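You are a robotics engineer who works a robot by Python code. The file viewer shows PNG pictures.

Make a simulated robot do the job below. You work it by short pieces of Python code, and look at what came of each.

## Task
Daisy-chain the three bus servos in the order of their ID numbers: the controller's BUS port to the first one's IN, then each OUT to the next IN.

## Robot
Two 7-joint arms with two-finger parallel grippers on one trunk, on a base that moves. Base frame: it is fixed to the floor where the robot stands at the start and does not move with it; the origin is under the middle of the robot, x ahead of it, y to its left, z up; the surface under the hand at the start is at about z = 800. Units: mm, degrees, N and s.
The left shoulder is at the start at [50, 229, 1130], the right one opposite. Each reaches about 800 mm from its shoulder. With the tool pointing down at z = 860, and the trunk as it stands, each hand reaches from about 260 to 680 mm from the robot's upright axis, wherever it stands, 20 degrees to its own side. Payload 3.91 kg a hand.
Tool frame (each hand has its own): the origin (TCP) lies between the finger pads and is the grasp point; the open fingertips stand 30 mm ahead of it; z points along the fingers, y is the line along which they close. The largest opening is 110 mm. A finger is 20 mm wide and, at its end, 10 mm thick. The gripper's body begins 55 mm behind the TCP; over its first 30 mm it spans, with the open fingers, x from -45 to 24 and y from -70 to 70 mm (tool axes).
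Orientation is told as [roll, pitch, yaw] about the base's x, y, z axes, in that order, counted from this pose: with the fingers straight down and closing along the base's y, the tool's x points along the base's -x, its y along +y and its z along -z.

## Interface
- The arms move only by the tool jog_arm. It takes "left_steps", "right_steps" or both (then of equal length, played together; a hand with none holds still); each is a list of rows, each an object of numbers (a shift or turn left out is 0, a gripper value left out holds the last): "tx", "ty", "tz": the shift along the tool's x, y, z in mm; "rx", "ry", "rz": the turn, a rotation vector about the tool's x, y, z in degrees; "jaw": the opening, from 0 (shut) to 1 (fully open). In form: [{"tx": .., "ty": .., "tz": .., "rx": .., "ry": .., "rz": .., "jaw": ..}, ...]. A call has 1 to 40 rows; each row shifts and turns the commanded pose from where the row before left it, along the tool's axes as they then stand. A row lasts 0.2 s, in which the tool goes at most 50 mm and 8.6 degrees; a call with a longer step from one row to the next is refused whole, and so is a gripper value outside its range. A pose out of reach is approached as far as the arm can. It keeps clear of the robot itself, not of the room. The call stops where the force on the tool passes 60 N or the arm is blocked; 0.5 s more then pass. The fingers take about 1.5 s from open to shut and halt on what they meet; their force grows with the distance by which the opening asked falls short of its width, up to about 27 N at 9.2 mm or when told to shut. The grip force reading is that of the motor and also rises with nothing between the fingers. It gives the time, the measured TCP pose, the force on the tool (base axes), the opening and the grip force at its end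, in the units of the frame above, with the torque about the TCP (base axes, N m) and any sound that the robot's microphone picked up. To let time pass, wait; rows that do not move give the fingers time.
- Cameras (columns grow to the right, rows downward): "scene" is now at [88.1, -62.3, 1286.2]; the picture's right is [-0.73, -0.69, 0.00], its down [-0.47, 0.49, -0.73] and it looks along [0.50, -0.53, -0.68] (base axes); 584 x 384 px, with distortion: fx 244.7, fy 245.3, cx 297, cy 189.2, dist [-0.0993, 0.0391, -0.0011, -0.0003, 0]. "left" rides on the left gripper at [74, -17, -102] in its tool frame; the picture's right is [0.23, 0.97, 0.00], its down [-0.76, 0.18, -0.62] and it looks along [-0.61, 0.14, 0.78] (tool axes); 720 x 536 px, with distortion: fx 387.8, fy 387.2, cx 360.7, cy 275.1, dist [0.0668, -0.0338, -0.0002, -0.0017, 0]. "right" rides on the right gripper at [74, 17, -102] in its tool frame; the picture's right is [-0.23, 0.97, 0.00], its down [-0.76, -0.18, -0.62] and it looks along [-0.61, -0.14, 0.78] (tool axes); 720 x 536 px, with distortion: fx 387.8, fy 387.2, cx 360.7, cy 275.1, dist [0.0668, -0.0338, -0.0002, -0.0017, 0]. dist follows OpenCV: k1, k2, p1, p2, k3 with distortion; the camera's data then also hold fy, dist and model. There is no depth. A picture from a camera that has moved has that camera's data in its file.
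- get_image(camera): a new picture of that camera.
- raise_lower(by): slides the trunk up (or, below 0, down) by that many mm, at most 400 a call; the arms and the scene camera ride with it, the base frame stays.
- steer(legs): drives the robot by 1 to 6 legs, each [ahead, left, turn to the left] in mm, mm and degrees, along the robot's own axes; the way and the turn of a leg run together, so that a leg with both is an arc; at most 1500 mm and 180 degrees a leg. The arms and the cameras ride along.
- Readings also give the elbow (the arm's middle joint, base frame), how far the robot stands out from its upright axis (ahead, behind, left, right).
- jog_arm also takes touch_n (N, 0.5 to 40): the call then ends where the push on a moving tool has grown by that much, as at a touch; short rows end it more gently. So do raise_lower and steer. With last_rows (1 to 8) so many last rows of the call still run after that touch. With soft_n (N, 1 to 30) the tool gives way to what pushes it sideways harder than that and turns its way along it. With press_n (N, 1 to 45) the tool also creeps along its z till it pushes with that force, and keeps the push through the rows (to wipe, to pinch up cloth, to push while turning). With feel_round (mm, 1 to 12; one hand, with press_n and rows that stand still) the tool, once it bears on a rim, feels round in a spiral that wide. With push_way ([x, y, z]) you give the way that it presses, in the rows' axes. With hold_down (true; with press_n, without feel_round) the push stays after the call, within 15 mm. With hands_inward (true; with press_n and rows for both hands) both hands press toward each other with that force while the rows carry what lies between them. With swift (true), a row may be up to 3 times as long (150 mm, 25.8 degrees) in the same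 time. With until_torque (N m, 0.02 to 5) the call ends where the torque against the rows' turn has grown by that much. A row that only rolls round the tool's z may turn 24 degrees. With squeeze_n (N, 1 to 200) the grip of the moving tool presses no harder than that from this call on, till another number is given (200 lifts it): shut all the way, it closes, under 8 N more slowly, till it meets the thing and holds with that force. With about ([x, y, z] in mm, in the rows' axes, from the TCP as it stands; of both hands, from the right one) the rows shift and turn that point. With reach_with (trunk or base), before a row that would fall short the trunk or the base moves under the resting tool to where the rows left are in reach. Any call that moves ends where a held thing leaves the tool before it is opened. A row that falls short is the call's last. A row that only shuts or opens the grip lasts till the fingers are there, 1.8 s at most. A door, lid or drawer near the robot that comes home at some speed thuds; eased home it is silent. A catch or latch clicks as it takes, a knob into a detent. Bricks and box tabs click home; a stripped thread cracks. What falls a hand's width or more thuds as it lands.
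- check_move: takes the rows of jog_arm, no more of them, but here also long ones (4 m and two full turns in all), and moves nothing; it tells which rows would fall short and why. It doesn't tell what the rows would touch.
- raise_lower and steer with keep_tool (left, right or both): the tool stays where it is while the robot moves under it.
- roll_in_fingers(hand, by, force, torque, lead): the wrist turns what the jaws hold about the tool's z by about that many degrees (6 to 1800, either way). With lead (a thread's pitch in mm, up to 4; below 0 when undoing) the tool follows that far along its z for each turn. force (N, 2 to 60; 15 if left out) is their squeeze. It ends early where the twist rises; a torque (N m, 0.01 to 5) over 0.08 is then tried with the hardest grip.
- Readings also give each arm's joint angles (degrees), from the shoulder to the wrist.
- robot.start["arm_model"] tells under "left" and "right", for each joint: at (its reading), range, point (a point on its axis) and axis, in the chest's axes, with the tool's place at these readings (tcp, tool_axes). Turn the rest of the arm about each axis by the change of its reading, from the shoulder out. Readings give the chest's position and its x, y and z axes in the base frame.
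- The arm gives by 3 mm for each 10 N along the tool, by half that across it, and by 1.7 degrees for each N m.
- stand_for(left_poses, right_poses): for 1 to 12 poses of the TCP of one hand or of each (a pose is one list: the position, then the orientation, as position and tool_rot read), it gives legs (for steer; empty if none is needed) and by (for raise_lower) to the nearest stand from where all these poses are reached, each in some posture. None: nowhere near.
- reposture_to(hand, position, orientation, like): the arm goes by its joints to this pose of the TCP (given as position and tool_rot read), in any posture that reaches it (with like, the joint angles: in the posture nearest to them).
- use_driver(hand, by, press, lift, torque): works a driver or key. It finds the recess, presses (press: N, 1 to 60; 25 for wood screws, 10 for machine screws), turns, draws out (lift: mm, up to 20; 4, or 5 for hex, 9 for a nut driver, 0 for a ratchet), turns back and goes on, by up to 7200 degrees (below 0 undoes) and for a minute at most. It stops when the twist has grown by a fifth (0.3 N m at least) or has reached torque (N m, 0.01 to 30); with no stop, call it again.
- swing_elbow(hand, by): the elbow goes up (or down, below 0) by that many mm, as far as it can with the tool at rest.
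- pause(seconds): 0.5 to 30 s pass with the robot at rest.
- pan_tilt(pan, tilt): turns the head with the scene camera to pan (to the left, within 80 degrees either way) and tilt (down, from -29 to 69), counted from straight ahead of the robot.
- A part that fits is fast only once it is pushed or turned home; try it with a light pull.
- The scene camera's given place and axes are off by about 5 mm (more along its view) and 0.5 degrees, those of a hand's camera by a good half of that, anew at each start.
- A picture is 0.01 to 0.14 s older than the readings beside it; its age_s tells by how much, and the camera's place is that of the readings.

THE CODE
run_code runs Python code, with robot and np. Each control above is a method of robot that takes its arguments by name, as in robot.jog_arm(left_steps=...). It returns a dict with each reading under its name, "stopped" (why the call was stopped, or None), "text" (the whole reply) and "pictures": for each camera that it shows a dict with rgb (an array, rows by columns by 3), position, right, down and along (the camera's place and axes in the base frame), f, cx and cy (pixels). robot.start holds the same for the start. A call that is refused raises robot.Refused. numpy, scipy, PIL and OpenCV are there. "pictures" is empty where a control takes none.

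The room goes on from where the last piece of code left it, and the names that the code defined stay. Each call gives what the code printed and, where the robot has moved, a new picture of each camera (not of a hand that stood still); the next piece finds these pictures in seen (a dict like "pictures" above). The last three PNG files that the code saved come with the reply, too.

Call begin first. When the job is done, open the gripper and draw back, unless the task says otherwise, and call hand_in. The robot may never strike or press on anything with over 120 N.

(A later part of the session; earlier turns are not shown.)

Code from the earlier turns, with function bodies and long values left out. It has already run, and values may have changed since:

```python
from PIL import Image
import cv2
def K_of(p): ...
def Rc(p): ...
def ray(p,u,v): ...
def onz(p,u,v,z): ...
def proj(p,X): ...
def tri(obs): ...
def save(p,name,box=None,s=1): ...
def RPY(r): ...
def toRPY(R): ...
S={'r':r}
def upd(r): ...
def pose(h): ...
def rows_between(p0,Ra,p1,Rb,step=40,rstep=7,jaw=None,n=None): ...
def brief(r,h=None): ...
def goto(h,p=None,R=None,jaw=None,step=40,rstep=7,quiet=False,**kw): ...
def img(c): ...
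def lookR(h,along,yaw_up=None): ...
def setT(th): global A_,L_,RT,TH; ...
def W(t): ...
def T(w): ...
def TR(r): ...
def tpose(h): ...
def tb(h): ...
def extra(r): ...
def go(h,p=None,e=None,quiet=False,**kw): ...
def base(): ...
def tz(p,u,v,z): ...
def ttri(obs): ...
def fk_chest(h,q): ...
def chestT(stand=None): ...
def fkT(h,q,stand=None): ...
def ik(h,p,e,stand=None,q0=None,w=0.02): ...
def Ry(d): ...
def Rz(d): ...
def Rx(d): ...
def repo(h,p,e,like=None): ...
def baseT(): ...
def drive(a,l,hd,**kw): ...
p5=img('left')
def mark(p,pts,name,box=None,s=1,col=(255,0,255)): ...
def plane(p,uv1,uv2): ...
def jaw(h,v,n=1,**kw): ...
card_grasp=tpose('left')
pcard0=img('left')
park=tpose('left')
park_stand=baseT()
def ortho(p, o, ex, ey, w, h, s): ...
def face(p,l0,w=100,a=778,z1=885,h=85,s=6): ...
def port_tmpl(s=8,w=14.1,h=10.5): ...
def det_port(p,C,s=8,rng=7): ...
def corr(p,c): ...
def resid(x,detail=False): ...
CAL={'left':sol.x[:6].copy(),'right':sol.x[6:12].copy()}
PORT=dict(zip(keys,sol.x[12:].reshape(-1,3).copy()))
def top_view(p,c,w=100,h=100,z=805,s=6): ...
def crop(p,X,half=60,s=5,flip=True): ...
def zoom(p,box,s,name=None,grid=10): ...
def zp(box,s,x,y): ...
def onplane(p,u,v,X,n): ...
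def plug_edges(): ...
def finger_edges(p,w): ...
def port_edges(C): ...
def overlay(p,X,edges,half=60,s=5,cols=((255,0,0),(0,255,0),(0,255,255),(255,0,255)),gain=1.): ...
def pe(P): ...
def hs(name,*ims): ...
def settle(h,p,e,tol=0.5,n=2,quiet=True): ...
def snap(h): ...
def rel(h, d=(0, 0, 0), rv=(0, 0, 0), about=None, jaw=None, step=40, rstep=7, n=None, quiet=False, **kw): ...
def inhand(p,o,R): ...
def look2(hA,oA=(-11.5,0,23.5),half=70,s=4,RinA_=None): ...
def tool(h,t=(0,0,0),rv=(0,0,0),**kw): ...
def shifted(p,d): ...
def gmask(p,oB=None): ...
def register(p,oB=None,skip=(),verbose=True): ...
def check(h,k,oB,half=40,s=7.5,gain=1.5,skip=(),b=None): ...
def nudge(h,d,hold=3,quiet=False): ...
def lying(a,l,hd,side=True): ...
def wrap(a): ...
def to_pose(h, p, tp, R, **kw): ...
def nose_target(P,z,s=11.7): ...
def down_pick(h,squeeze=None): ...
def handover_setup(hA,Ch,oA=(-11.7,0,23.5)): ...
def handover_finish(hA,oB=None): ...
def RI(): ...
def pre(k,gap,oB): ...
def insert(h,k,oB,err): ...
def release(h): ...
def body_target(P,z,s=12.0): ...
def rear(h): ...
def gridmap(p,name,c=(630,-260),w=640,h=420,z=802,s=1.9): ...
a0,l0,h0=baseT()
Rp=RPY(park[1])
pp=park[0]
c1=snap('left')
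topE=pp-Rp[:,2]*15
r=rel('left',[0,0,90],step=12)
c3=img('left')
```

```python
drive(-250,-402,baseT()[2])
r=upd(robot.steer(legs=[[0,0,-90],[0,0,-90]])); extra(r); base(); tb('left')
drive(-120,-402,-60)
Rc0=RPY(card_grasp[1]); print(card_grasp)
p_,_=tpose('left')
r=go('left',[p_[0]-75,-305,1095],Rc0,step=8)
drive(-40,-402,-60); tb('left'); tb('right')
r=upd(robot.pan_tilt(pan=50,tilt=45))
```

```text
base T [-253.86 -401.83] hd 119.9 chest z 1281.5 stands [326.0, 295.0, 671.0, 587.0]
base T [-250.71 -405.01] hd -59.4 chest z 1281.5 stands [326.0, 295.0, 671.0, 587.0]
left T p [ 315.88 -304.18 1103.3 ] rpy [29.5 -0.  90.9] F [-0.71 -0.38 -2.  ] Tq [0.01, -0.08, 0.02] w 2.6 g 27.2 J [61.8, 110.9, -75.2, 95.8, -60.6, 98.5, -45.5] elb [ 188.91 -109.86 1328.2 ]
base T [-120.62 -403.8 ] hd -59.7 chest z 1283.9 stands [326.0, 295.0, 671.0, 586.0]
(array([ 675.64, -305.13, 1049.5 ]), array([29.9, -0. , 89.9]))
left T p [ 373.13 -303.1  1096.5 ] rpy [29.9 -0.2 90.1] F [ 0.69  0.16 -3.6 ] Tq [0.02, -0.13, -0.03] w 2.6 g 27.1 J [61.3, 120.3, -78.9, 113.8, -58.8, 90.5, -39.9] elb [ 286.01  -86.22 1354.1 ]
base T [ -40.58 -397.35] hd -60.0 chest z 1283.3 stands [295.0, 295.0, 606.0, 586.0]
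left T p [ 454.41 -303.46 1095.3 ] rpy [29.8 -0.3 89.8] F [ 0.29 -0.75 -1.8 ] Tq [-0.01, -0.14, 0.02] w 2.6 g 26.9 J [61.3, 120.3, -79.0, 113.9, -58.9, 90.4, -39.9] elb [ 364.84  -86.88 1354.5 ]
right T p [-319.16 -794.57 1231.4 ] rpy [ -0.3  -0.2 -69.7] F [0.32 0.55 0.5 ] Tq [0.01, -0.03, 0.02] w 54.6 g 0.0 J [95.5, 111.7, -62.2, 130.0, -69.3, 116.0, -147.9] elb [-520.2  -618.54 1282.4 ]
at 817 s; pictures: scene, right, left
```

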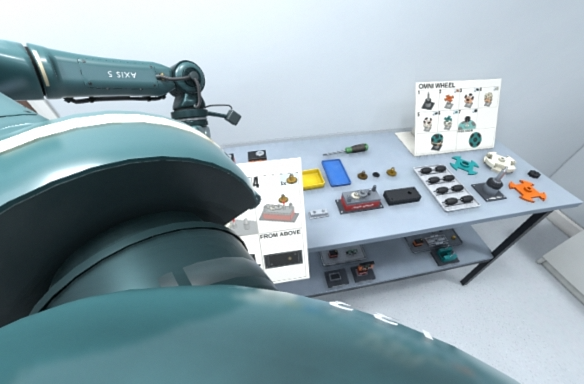

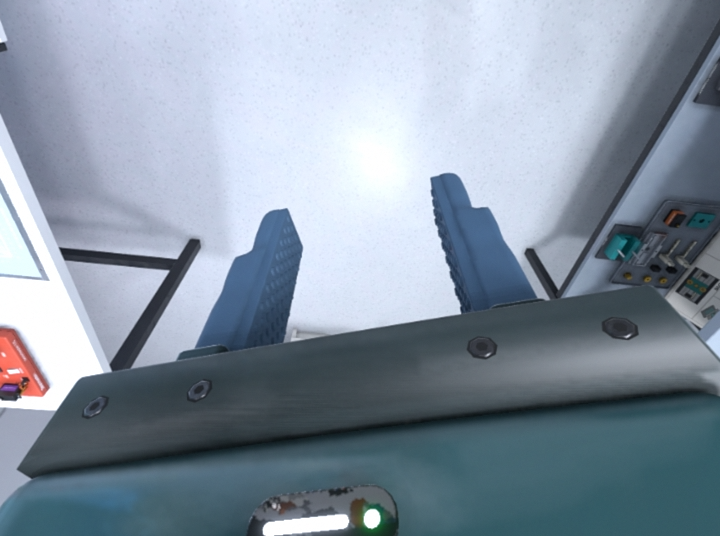

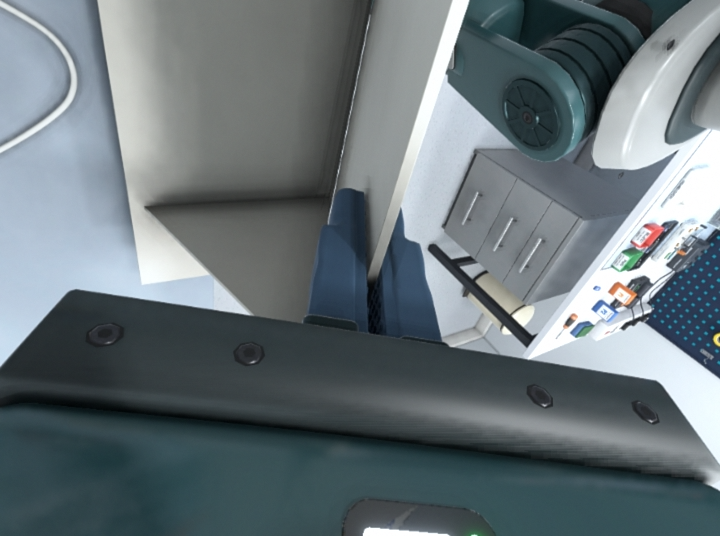

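```python
r=rel('left',[4,-1.5,-35],[0,0.9,0],step=8,touch_n=4)
r=rel('left',[0,0,-20],step=1.0,touch_n=2.5)
r=rel('left',[0,0,0.8],quiet=True)
r=upd(robot.pause(seconds=0.8)); tb('left')
r=rel('left',[60,0,0],step=3,touch_n=3)
```

```text
left T p [ 458.4  -304.07 1060.1 ] rpy [30.7 -0.4 89.9] F [-0.32 -0.55 -2.4 ] Tq [-0.03, -0.2, 0.01] w 2.6 g 27.3 J [59.7, 117.0, -83.8, 111.6, -60.5, 85.4, -41.8] elb [ 376.53  -93.84 1347.5 ]
left T p [ 458.3  -304.64 1048.6 ] rpy [30.6  0.  89.9] F [-0.04 -0.45 -1.7 ] Tq [-0.18, -0.23, 0.04] w 2.6 g 27.1 J [59.2, 116.2, -85.6, 110.9, -60.8, 83.2, -42.9] elb [ 382.99  -97.25 1343.6 ]
STOP: stopped in row 14 (left hand): the force on the tool changed by as much as was asked; the commanded pose now l
left T p [ 456.97 -305.37 1049.2 ] rpy [30.7 -0.1 89.9] F [ 0.49  0.4  -2.6 ] Tq [-0.13, -0.22, 0.01] w 2.6 g 26.7 J [59.1, 116.2, -85.4, 111.1, -60.8, 83.3, -42.7] elb [ 380.26  -95.19 1348.5 ]
left T p [ 517.17 -305.82 1049.3 ] rpy [30.8  0.1 89.6] F [-0.37  0.39 -1.6 ] Tq [-0.19, -0.13, -0.06] w 2.6 g 26.8 J [58.4, 109.1, -82.5, 96.1, -60.2, 89.2, -48.7] elb [ 408.45 -118.51 1328.7 ]
at 828 s; pictures: scene, left
```

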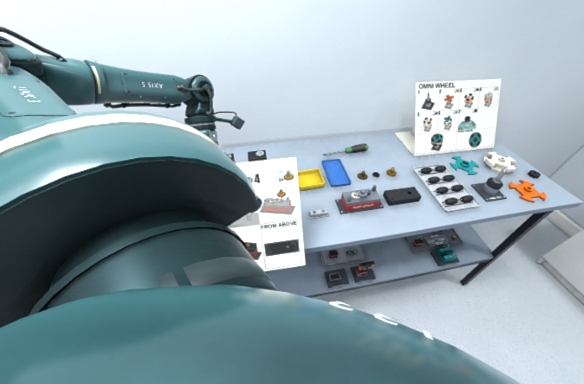

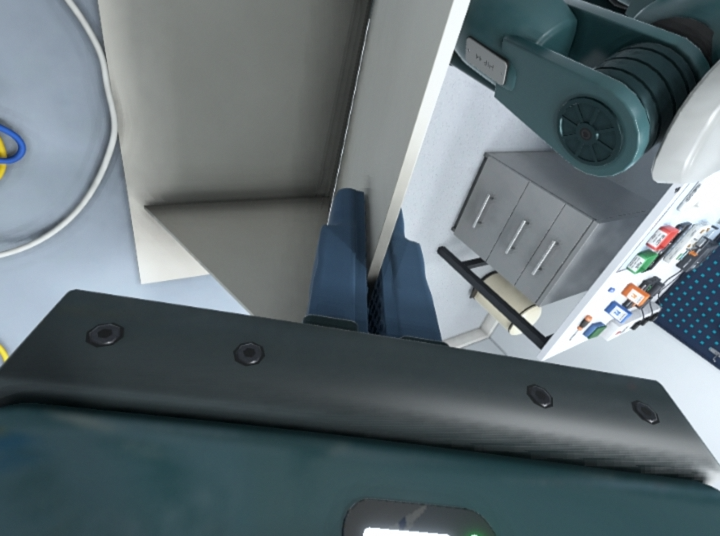

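```python
r=rel('left',[65,0,0],step=3,touch_n=3)
```

```text
left T p [ 580.57 -305.69 1050.2 ] rpy [30.8 -0.3 89.8] F [-0.21  1.1  -1.2 ] Tq [-0.19, -0.11, -0.03] w 2.6 g 27.0 J [57.7, 100.0, -78.3, 77.8, -62.3, 96.8, -55.1] elb [ 439.93 -151.48 1304.3 ]
at 832 s; pictures: scene, left
```

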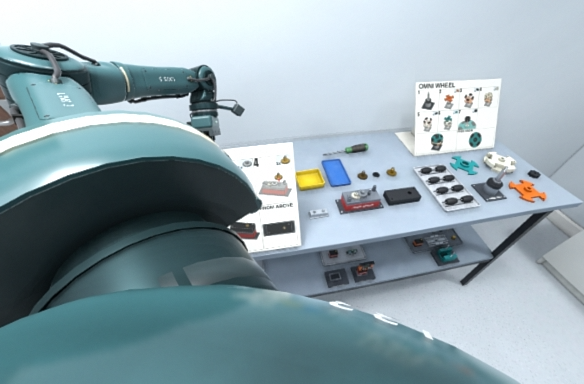

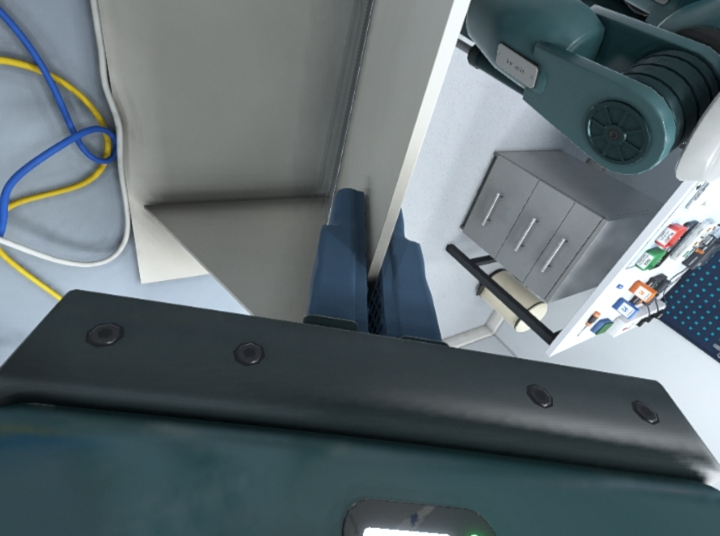

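```python
r=rel('left',[40,0,0],step=2.5,touch_n=3)
d1=img('left')
if not r['stopped']: r=rel('left',[28,0,0],step=2,touch_n=3)
d2=img('left')
hs('a.png',zoom(d1,(0,0,220,320),2.7),zoom(d2,(0,0,220,320),2.7))
```

```text
left T p [ 621.7  -306.44 1050.8 ] rpy [30.8 -0.3 89.8] F [-0.42 -0.59 -1.9 ] Tq [-0.1, -0.03, 0.02] w 2.6 g 26.8 J [58.2, 92.8, -75.1, 63.6, -66.1, 102.7, -60.3] elb [ 453.97 -179.83 1284.3 ]
left T p [ 648.46 -306.61 1049.6 ] rpy [30.9 -0.3 90. ] F [-2.39  0.36 -2.  ] Tq [-0.04, 0.03, 0.0] w 2.6 g 27.1 J [59.8, 86.6, -72.8, 51.3, -70.8, 107.2, -65.4] elb [ 468.48 -203.81 1270.6 ]
at 839 s; pictures: scene, left, a.png
```

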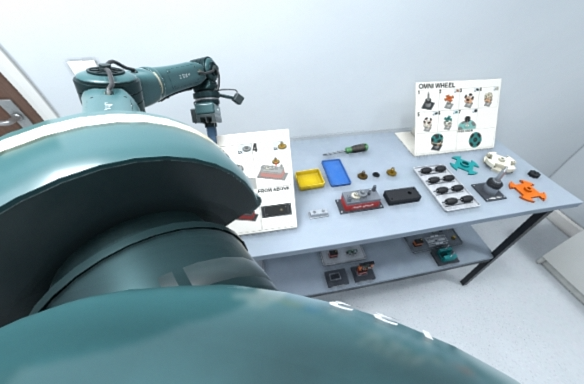

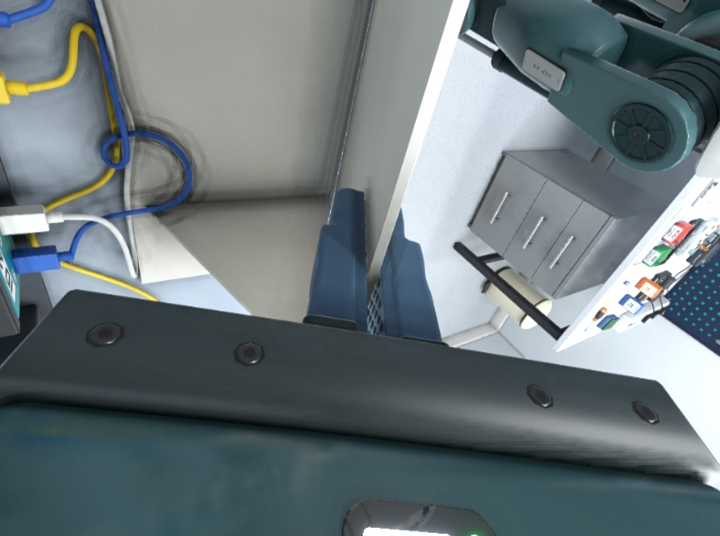

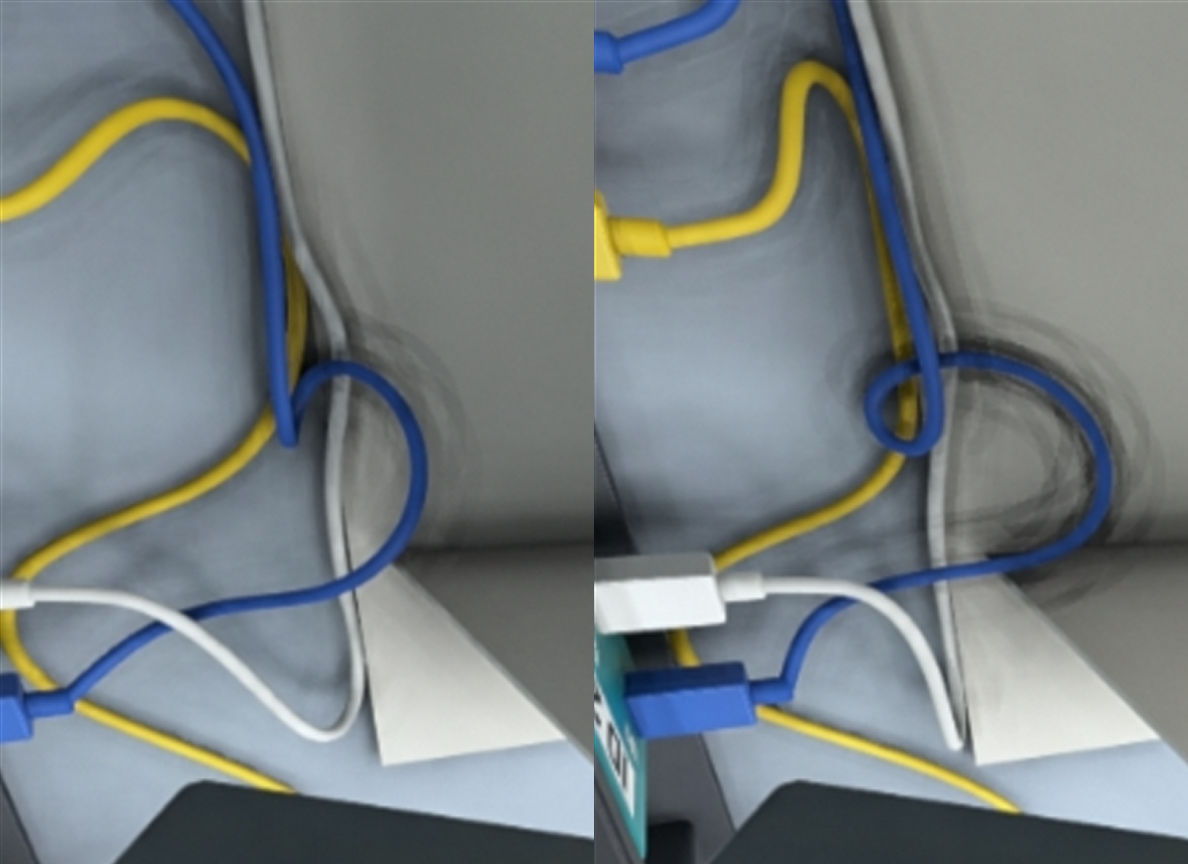

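```python
r=rel('left',[-3.5,0.8,0.8],step=2,quiet=True)
r=rel('left',[0,0,0],[0,-0.9,0],about=[46,0,-249],rstep=0.3,quiet=True)
r=upd(robot.pause(seconds=0.6)); tb('left')
r=rel('left',[0,0,-6],step=0.7,touch_n=3)
r=upd(robot.pause(seconds=0.8)); tb('left'); print(card_grasp)
```

```text
left T p [ 642.18 -305.07 1048.9 ] rpy [29.9 -0.3 89.9] F [-0.15 -0.17 -2.9 ] Tq [-0.03, -0.08, 0.0] w 2.6 g 27.0 J [58.8, 89.0, -73.3, 55.8, -69.3, 104.9, -63.7] elb [ 463.3  -194.56 1274.6 ]
left T p [ 640.33 -304.71 1048.1 ] rpy [30.1 -0.1 89.9] F [ 0.11 -0.28 -1.7 ] Tq [-0.11, -0.07, 0.06] w 2.6 g 26.9 J [58.6, 89.1, -73.4, 55.9, -68.9, 104.6, -63.8] elb [ 463.44 -195.47 1275.7 ]
STOP: stopped in row 5 (left hand): the force on the tool changed by as much as was asked; the commanded pose now li
left T p [ 640.33 -304.71 1048.1 ] rpy [30.1 -0.1 89.9] F [-0.35  0.08 -1.4 ] Tq [-0.13, -0.05, 0.06] w 2.6 g 27.1 J [58.6, 89.1, -73.4, 55.9, -68.9, 104.6, -63.8] elb [ 463.44 -195.47 1275.7 ]
(array([ 675.64, -305.13, 1049.5 ]), array([29.9, -0. , 89.9]))
at 844 s; pictures: scene, left
```

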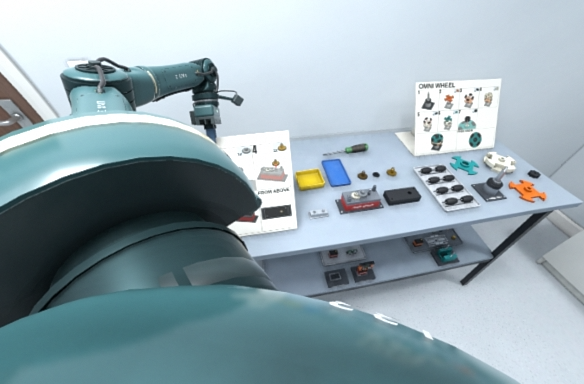

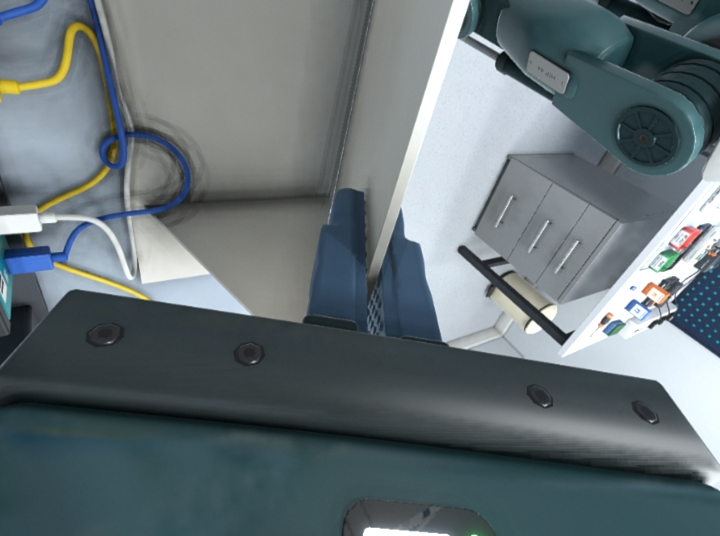

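```python
r=rel('left',[0,0,-0.7],quiet=True)
r=jaw('left',0.3)
r=tool('left',[0,0,-52],step=8,touch_n=3)
r=rel('left',[0,0,40],[0,-15,0],step=10,touch_n=3)
r=go('left',[690,-305,1165],[0,0,90],jaw=1.0,step=15)
drive(100,-402,-60); tb('left')
r=go('left',[790,-330,1130],[0,0,90],step=15)
f1=snap('left')
```

```text
left T p [ 641.92 -305.49 1047.6 ] rpy [30.1 -0.  89.9] F [ 0.43  0.27 -0.5 ] Tq [0.02, 0.02, 0.0] w 32.6 g 0.0 J [58.4, 89.2, -73.5, 55.9, -68.8, 104.4, -63.9] elb [ 462.86 -193.98 1273.3 ]
left T p [ 667.27 -305.36 1091.9 ] rpy [30.1 -0.  89.9] F [-0.15 -0.17  0.3 ] Tq [0.01, 0.0, -0.01] w 32.6 g 0.0 J [66.2, 84.2, -67.3, 45.0, -79.7, 115.7, -67.2] elb [ 472.97 -217.94 1268.9 ]
left T p [ 664.65 -305.51 1132.8 ] rpy [15.  -0.2 89.9] F [ 0.55 -0.32 -0.2 ] Tq [-0.01, 0.04, 0.0] w 32.6 g 0.1 J [67.7, 95.6, -64.4, 66.5, -81.6, 106.7, -57.1] elb [ 449.84 -164.38 1294.  ]
left T p [ 692.52 -305.26 1164.3 ] rpy [-0.3 -0.1 89.8] F [-0.81 -0.96 -0.2 ] Tq [0.03, 0.0, -0.06] w 109.9 g 0.0 J [69.6, 99.1, -59.6, 73.3, -90.2, 100.6, -55.0] elb [ 438.35 -152.95 1300.5 ]
base T [  99.7  -402.28] hd -59.9 chest z 1282.4 stands [380.0, 295.0, 748.0, 586.0]
left T p [ 832.43 -310.33 1163.7 ] rpy [-0.2 -0.2 89.8] F [0.24 0.2  0.2 ] Tq [-0.02, 0.02, 0.01] w 109.9 g 0.1 J [69.4, 99.2, -60.2, 73.4, -89.9, 99.9, -54.9] elb [ 580.05 -159.05 1302.3 ]
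left T p [ 790.16 -330.5  1130.4 ] rpy [-0.3 -0.2 89.9] F [-0.08 -0.35  0.1 ] Tq [0.01, 0.03, -0.03] w 109.9 g 0.0 J [67.2, 105.0, -67.0, 88.2, -84.6, 91.0, -45.5] elb [ 560.91 -134.17 1314.  ]
at 854 s; pictures: scene, right, left
```

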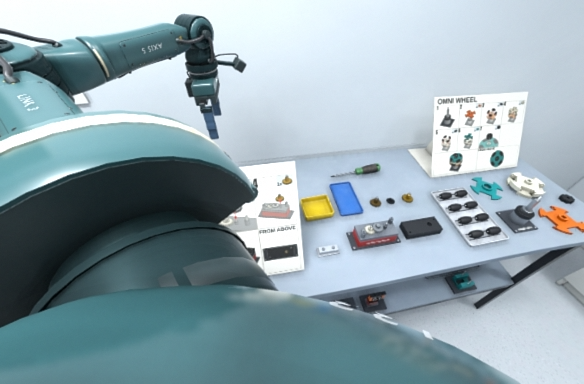

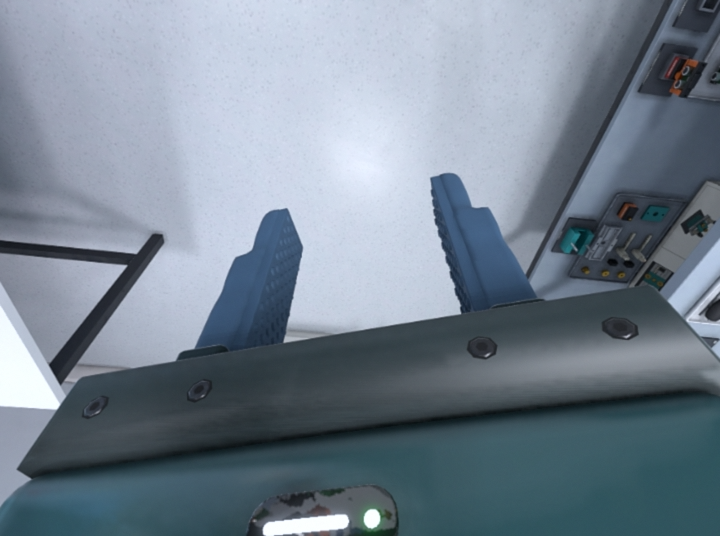

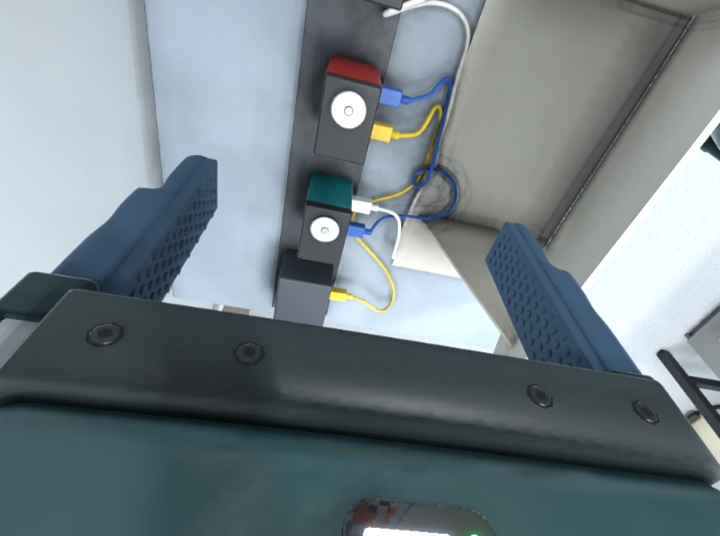

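```python
print('card corner now',tz(f1,392,265,802),'before',tz(corr(p5,CAL['left']),186,235,802))
ims=[]
for l,ks in [(-390,['3IN']),(-290,['1IN','1OUT']),(-175,['2IN','2OUT']),(-80,['BUS'])]:
    r=go('left',[752,l,1045],[0,0,90],jaw=0.6,step=15,quiet=True)
    p=snap('left'); c=np.mean([PORT[k] for k in ks],0)
    im=top_view(p,[c[0]-18,c[1]],80,75,837.8,7.5).copy()
    for a_ in (c[0],c[0]-24):
        y=int((c[0]-18+37.5-a_)*7.5); cv2.line(im,(0,y),(60,y),(255,0,0),1); cv2.line(im,(540,y),(600,y),(255,0,0),1)
    cv2.putText(im,'+'.join(ks),(10,550),0,.8,(255,0,255),2); ims.append(im)
    if l==-390: f3=p
Image.fromarray(np.vstack([np.hstack(ims[::-1][:2]),np.hstack(ims[::-1][2:])])).save('a.png')
save(f3,'b.png',(100,0,620,330),2)
tb('left')
```

```text
card corner now [691.86 -92.05 802.  ] before [728.4 -95.  802. ]
left T p [ 752.15  -78.38 1043.1 ] rpy [-0.   0.1 89.8] F [-0.98 -0.81 -0.4 ] Tq [-0.03, 0.03, -0.02] w 66.1 g 0.1 J [70.8, 126.7, -99.3, 77.6, -72.4, 69.0, -83.4] elb [ 468.3  -63.9 1333.3]
at 862 s; pictures: scene, left, a.png, b.png
```

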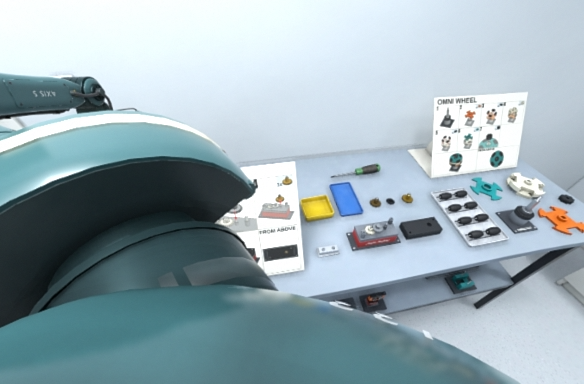

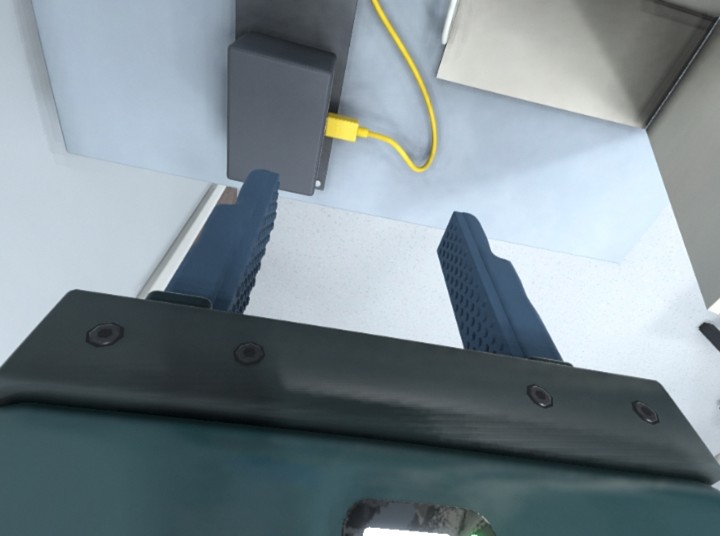

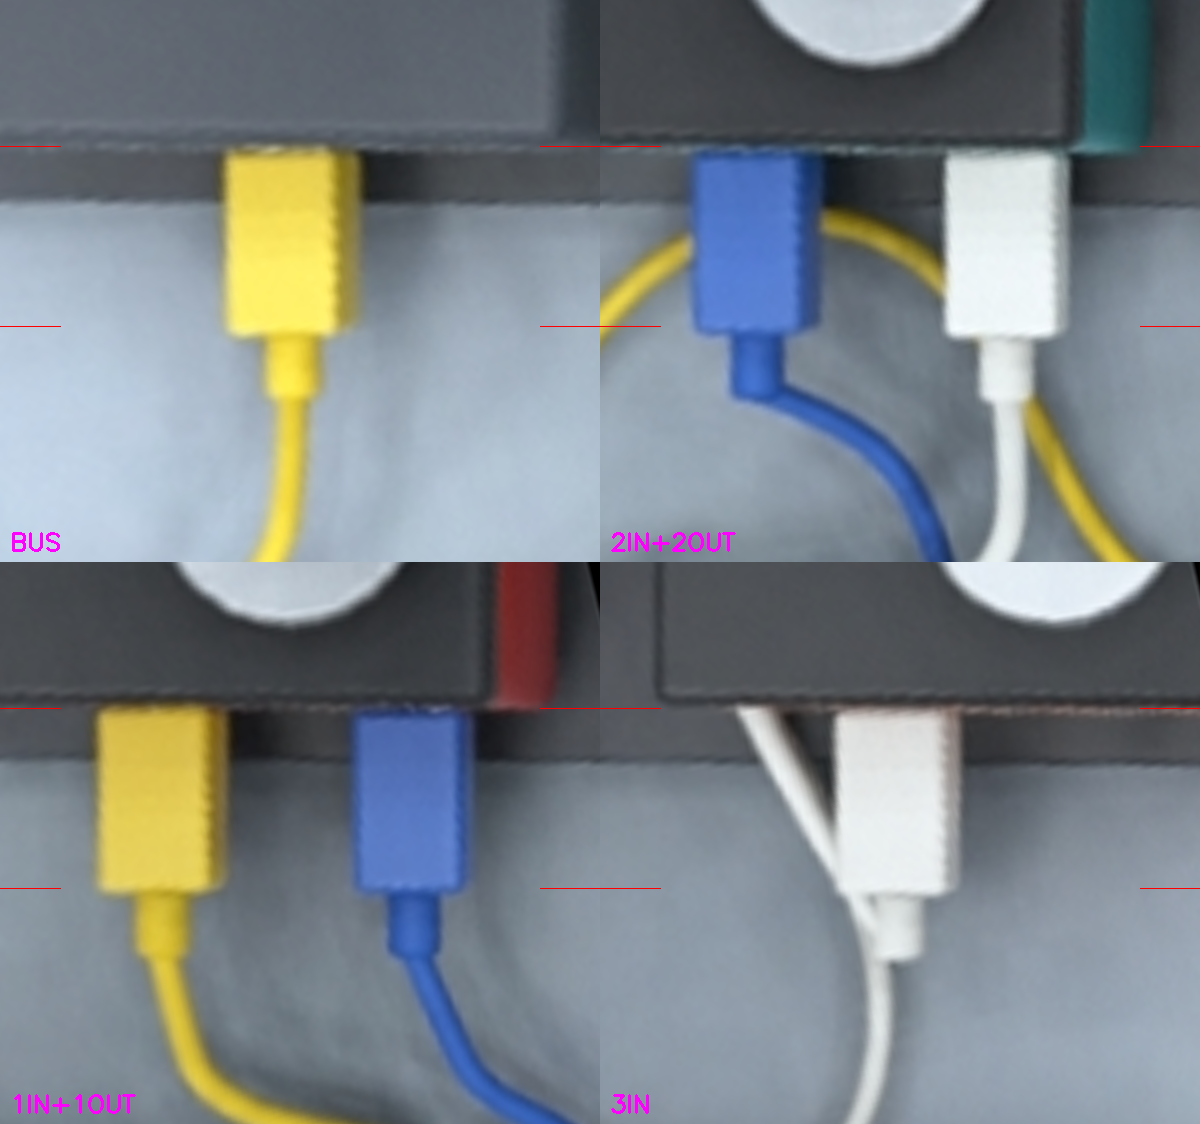

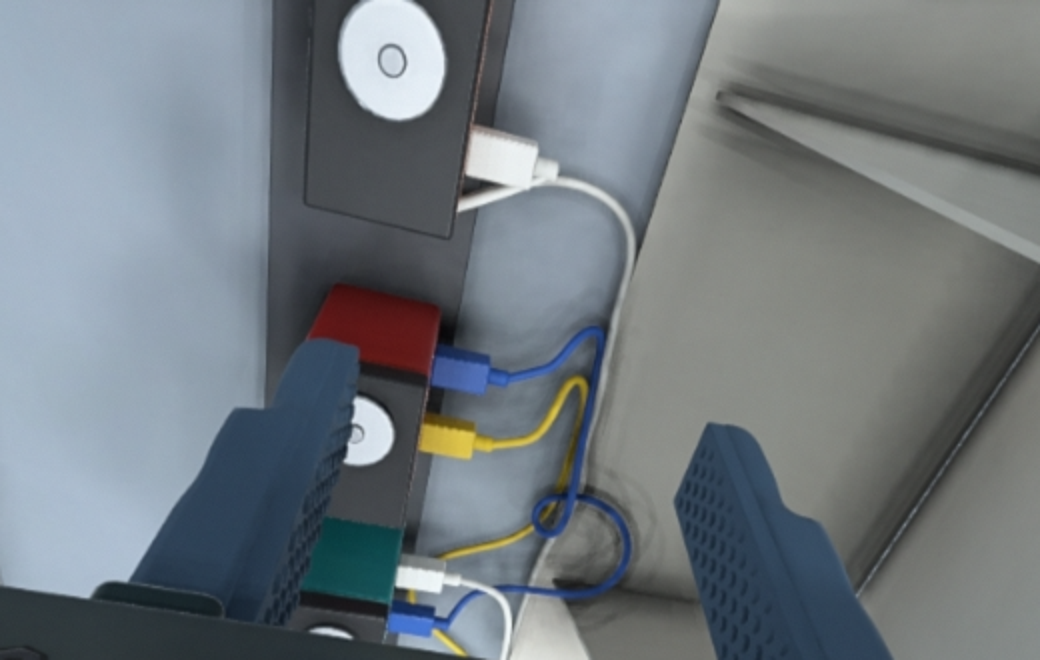

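```python
r=go('left',[752,-200,1190],[0,0,90],jaw=1.0,step=15,touch_n=5,quiet=True)
r=go('left',[680,-330,1210],[0,0,90],step=20,quiet=True)
drive(-180,-380,-60)
drive(-180,-380,0)
r=jaw('right',1.0); tb('left')
r=upd(robot.pan_tilt(pan=-8,tilt=32))
r=upd(robot.pause(seconds=2))
pf=img('scene'); save(pf,'a.png',(150,110,584,330),2.7)
```

```text
base T [-180.03 -376.23] hd -60.3 chest z 1280.7 stands [320.0, 295.0, 607.0, 586.0]
base T [-181.23 -382.27] hd -0.6 chest z 1281.2 stands [320.0, 295.0, 605.0, 587.0]
right T p [  21.83 -822.7  1231.1 ] rpy [-0.2 -0.2 -9.8] F [-0.69 -1.55 -0.3 ] Tq [-0.01, -0.04, 0.02] w 109.7 g 0.0 J [93.2, 112.1, -60.4, 129.9, -69.0, 115.1, -148.3] elb [-236.01 -903.65 1284.3 ]
left T p [  46.16  157.05 1209.8 ] rpy [  0.2   0.  150. ] F [ 0.   0.  -0.6] Tq [-0.01, 0.01, -0.01] w 109.4 g 0.0 J [51.9, 125.3, -49.2, 111.7, -67.5, 89.6, -35.7] elb [-250.7   108.31 1394.  ]
at 883 s; pictures: scene, right, left, a.png
```

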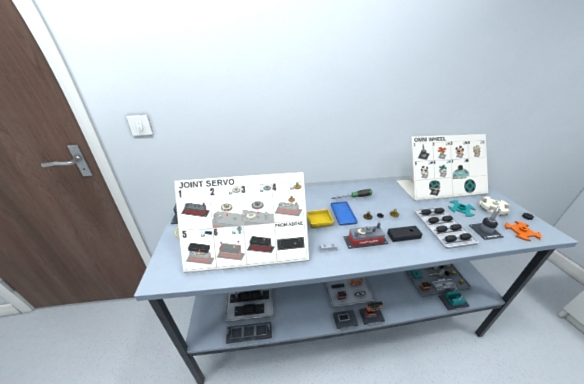

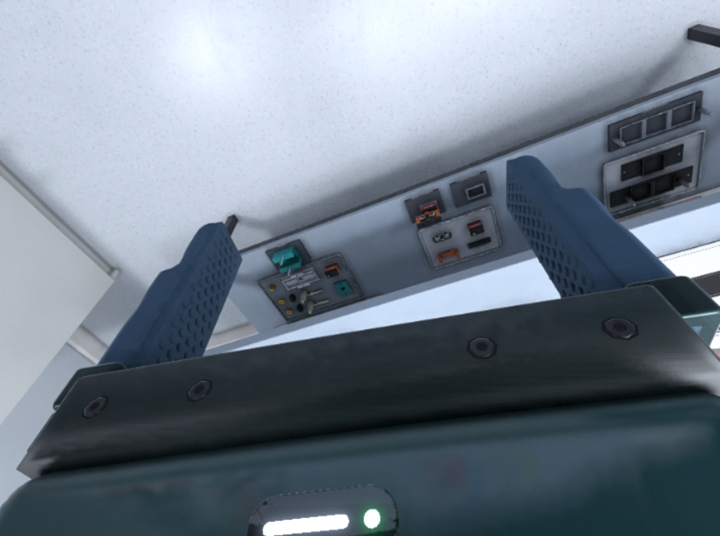

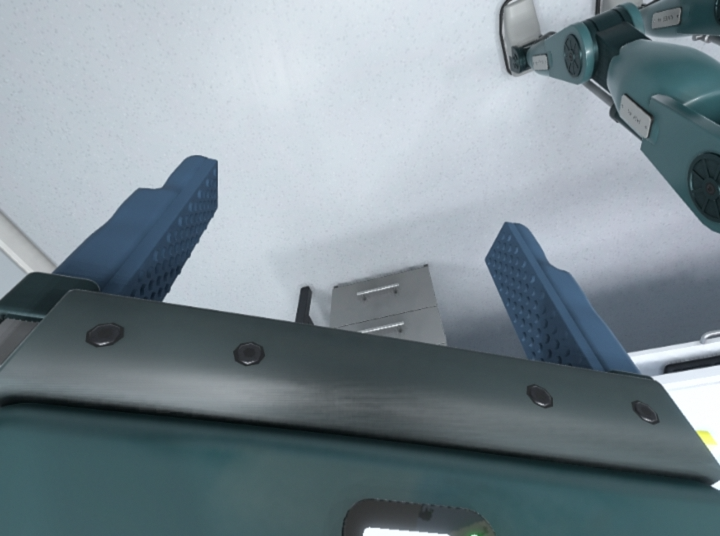

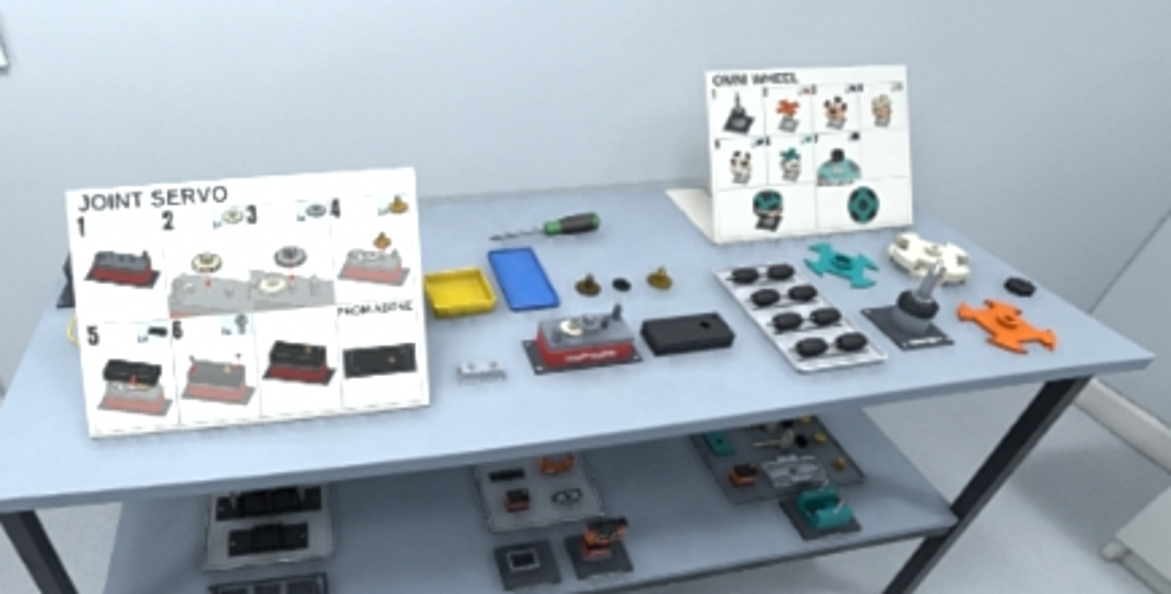

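Request:
hand_in()

```text
Handed in.
```

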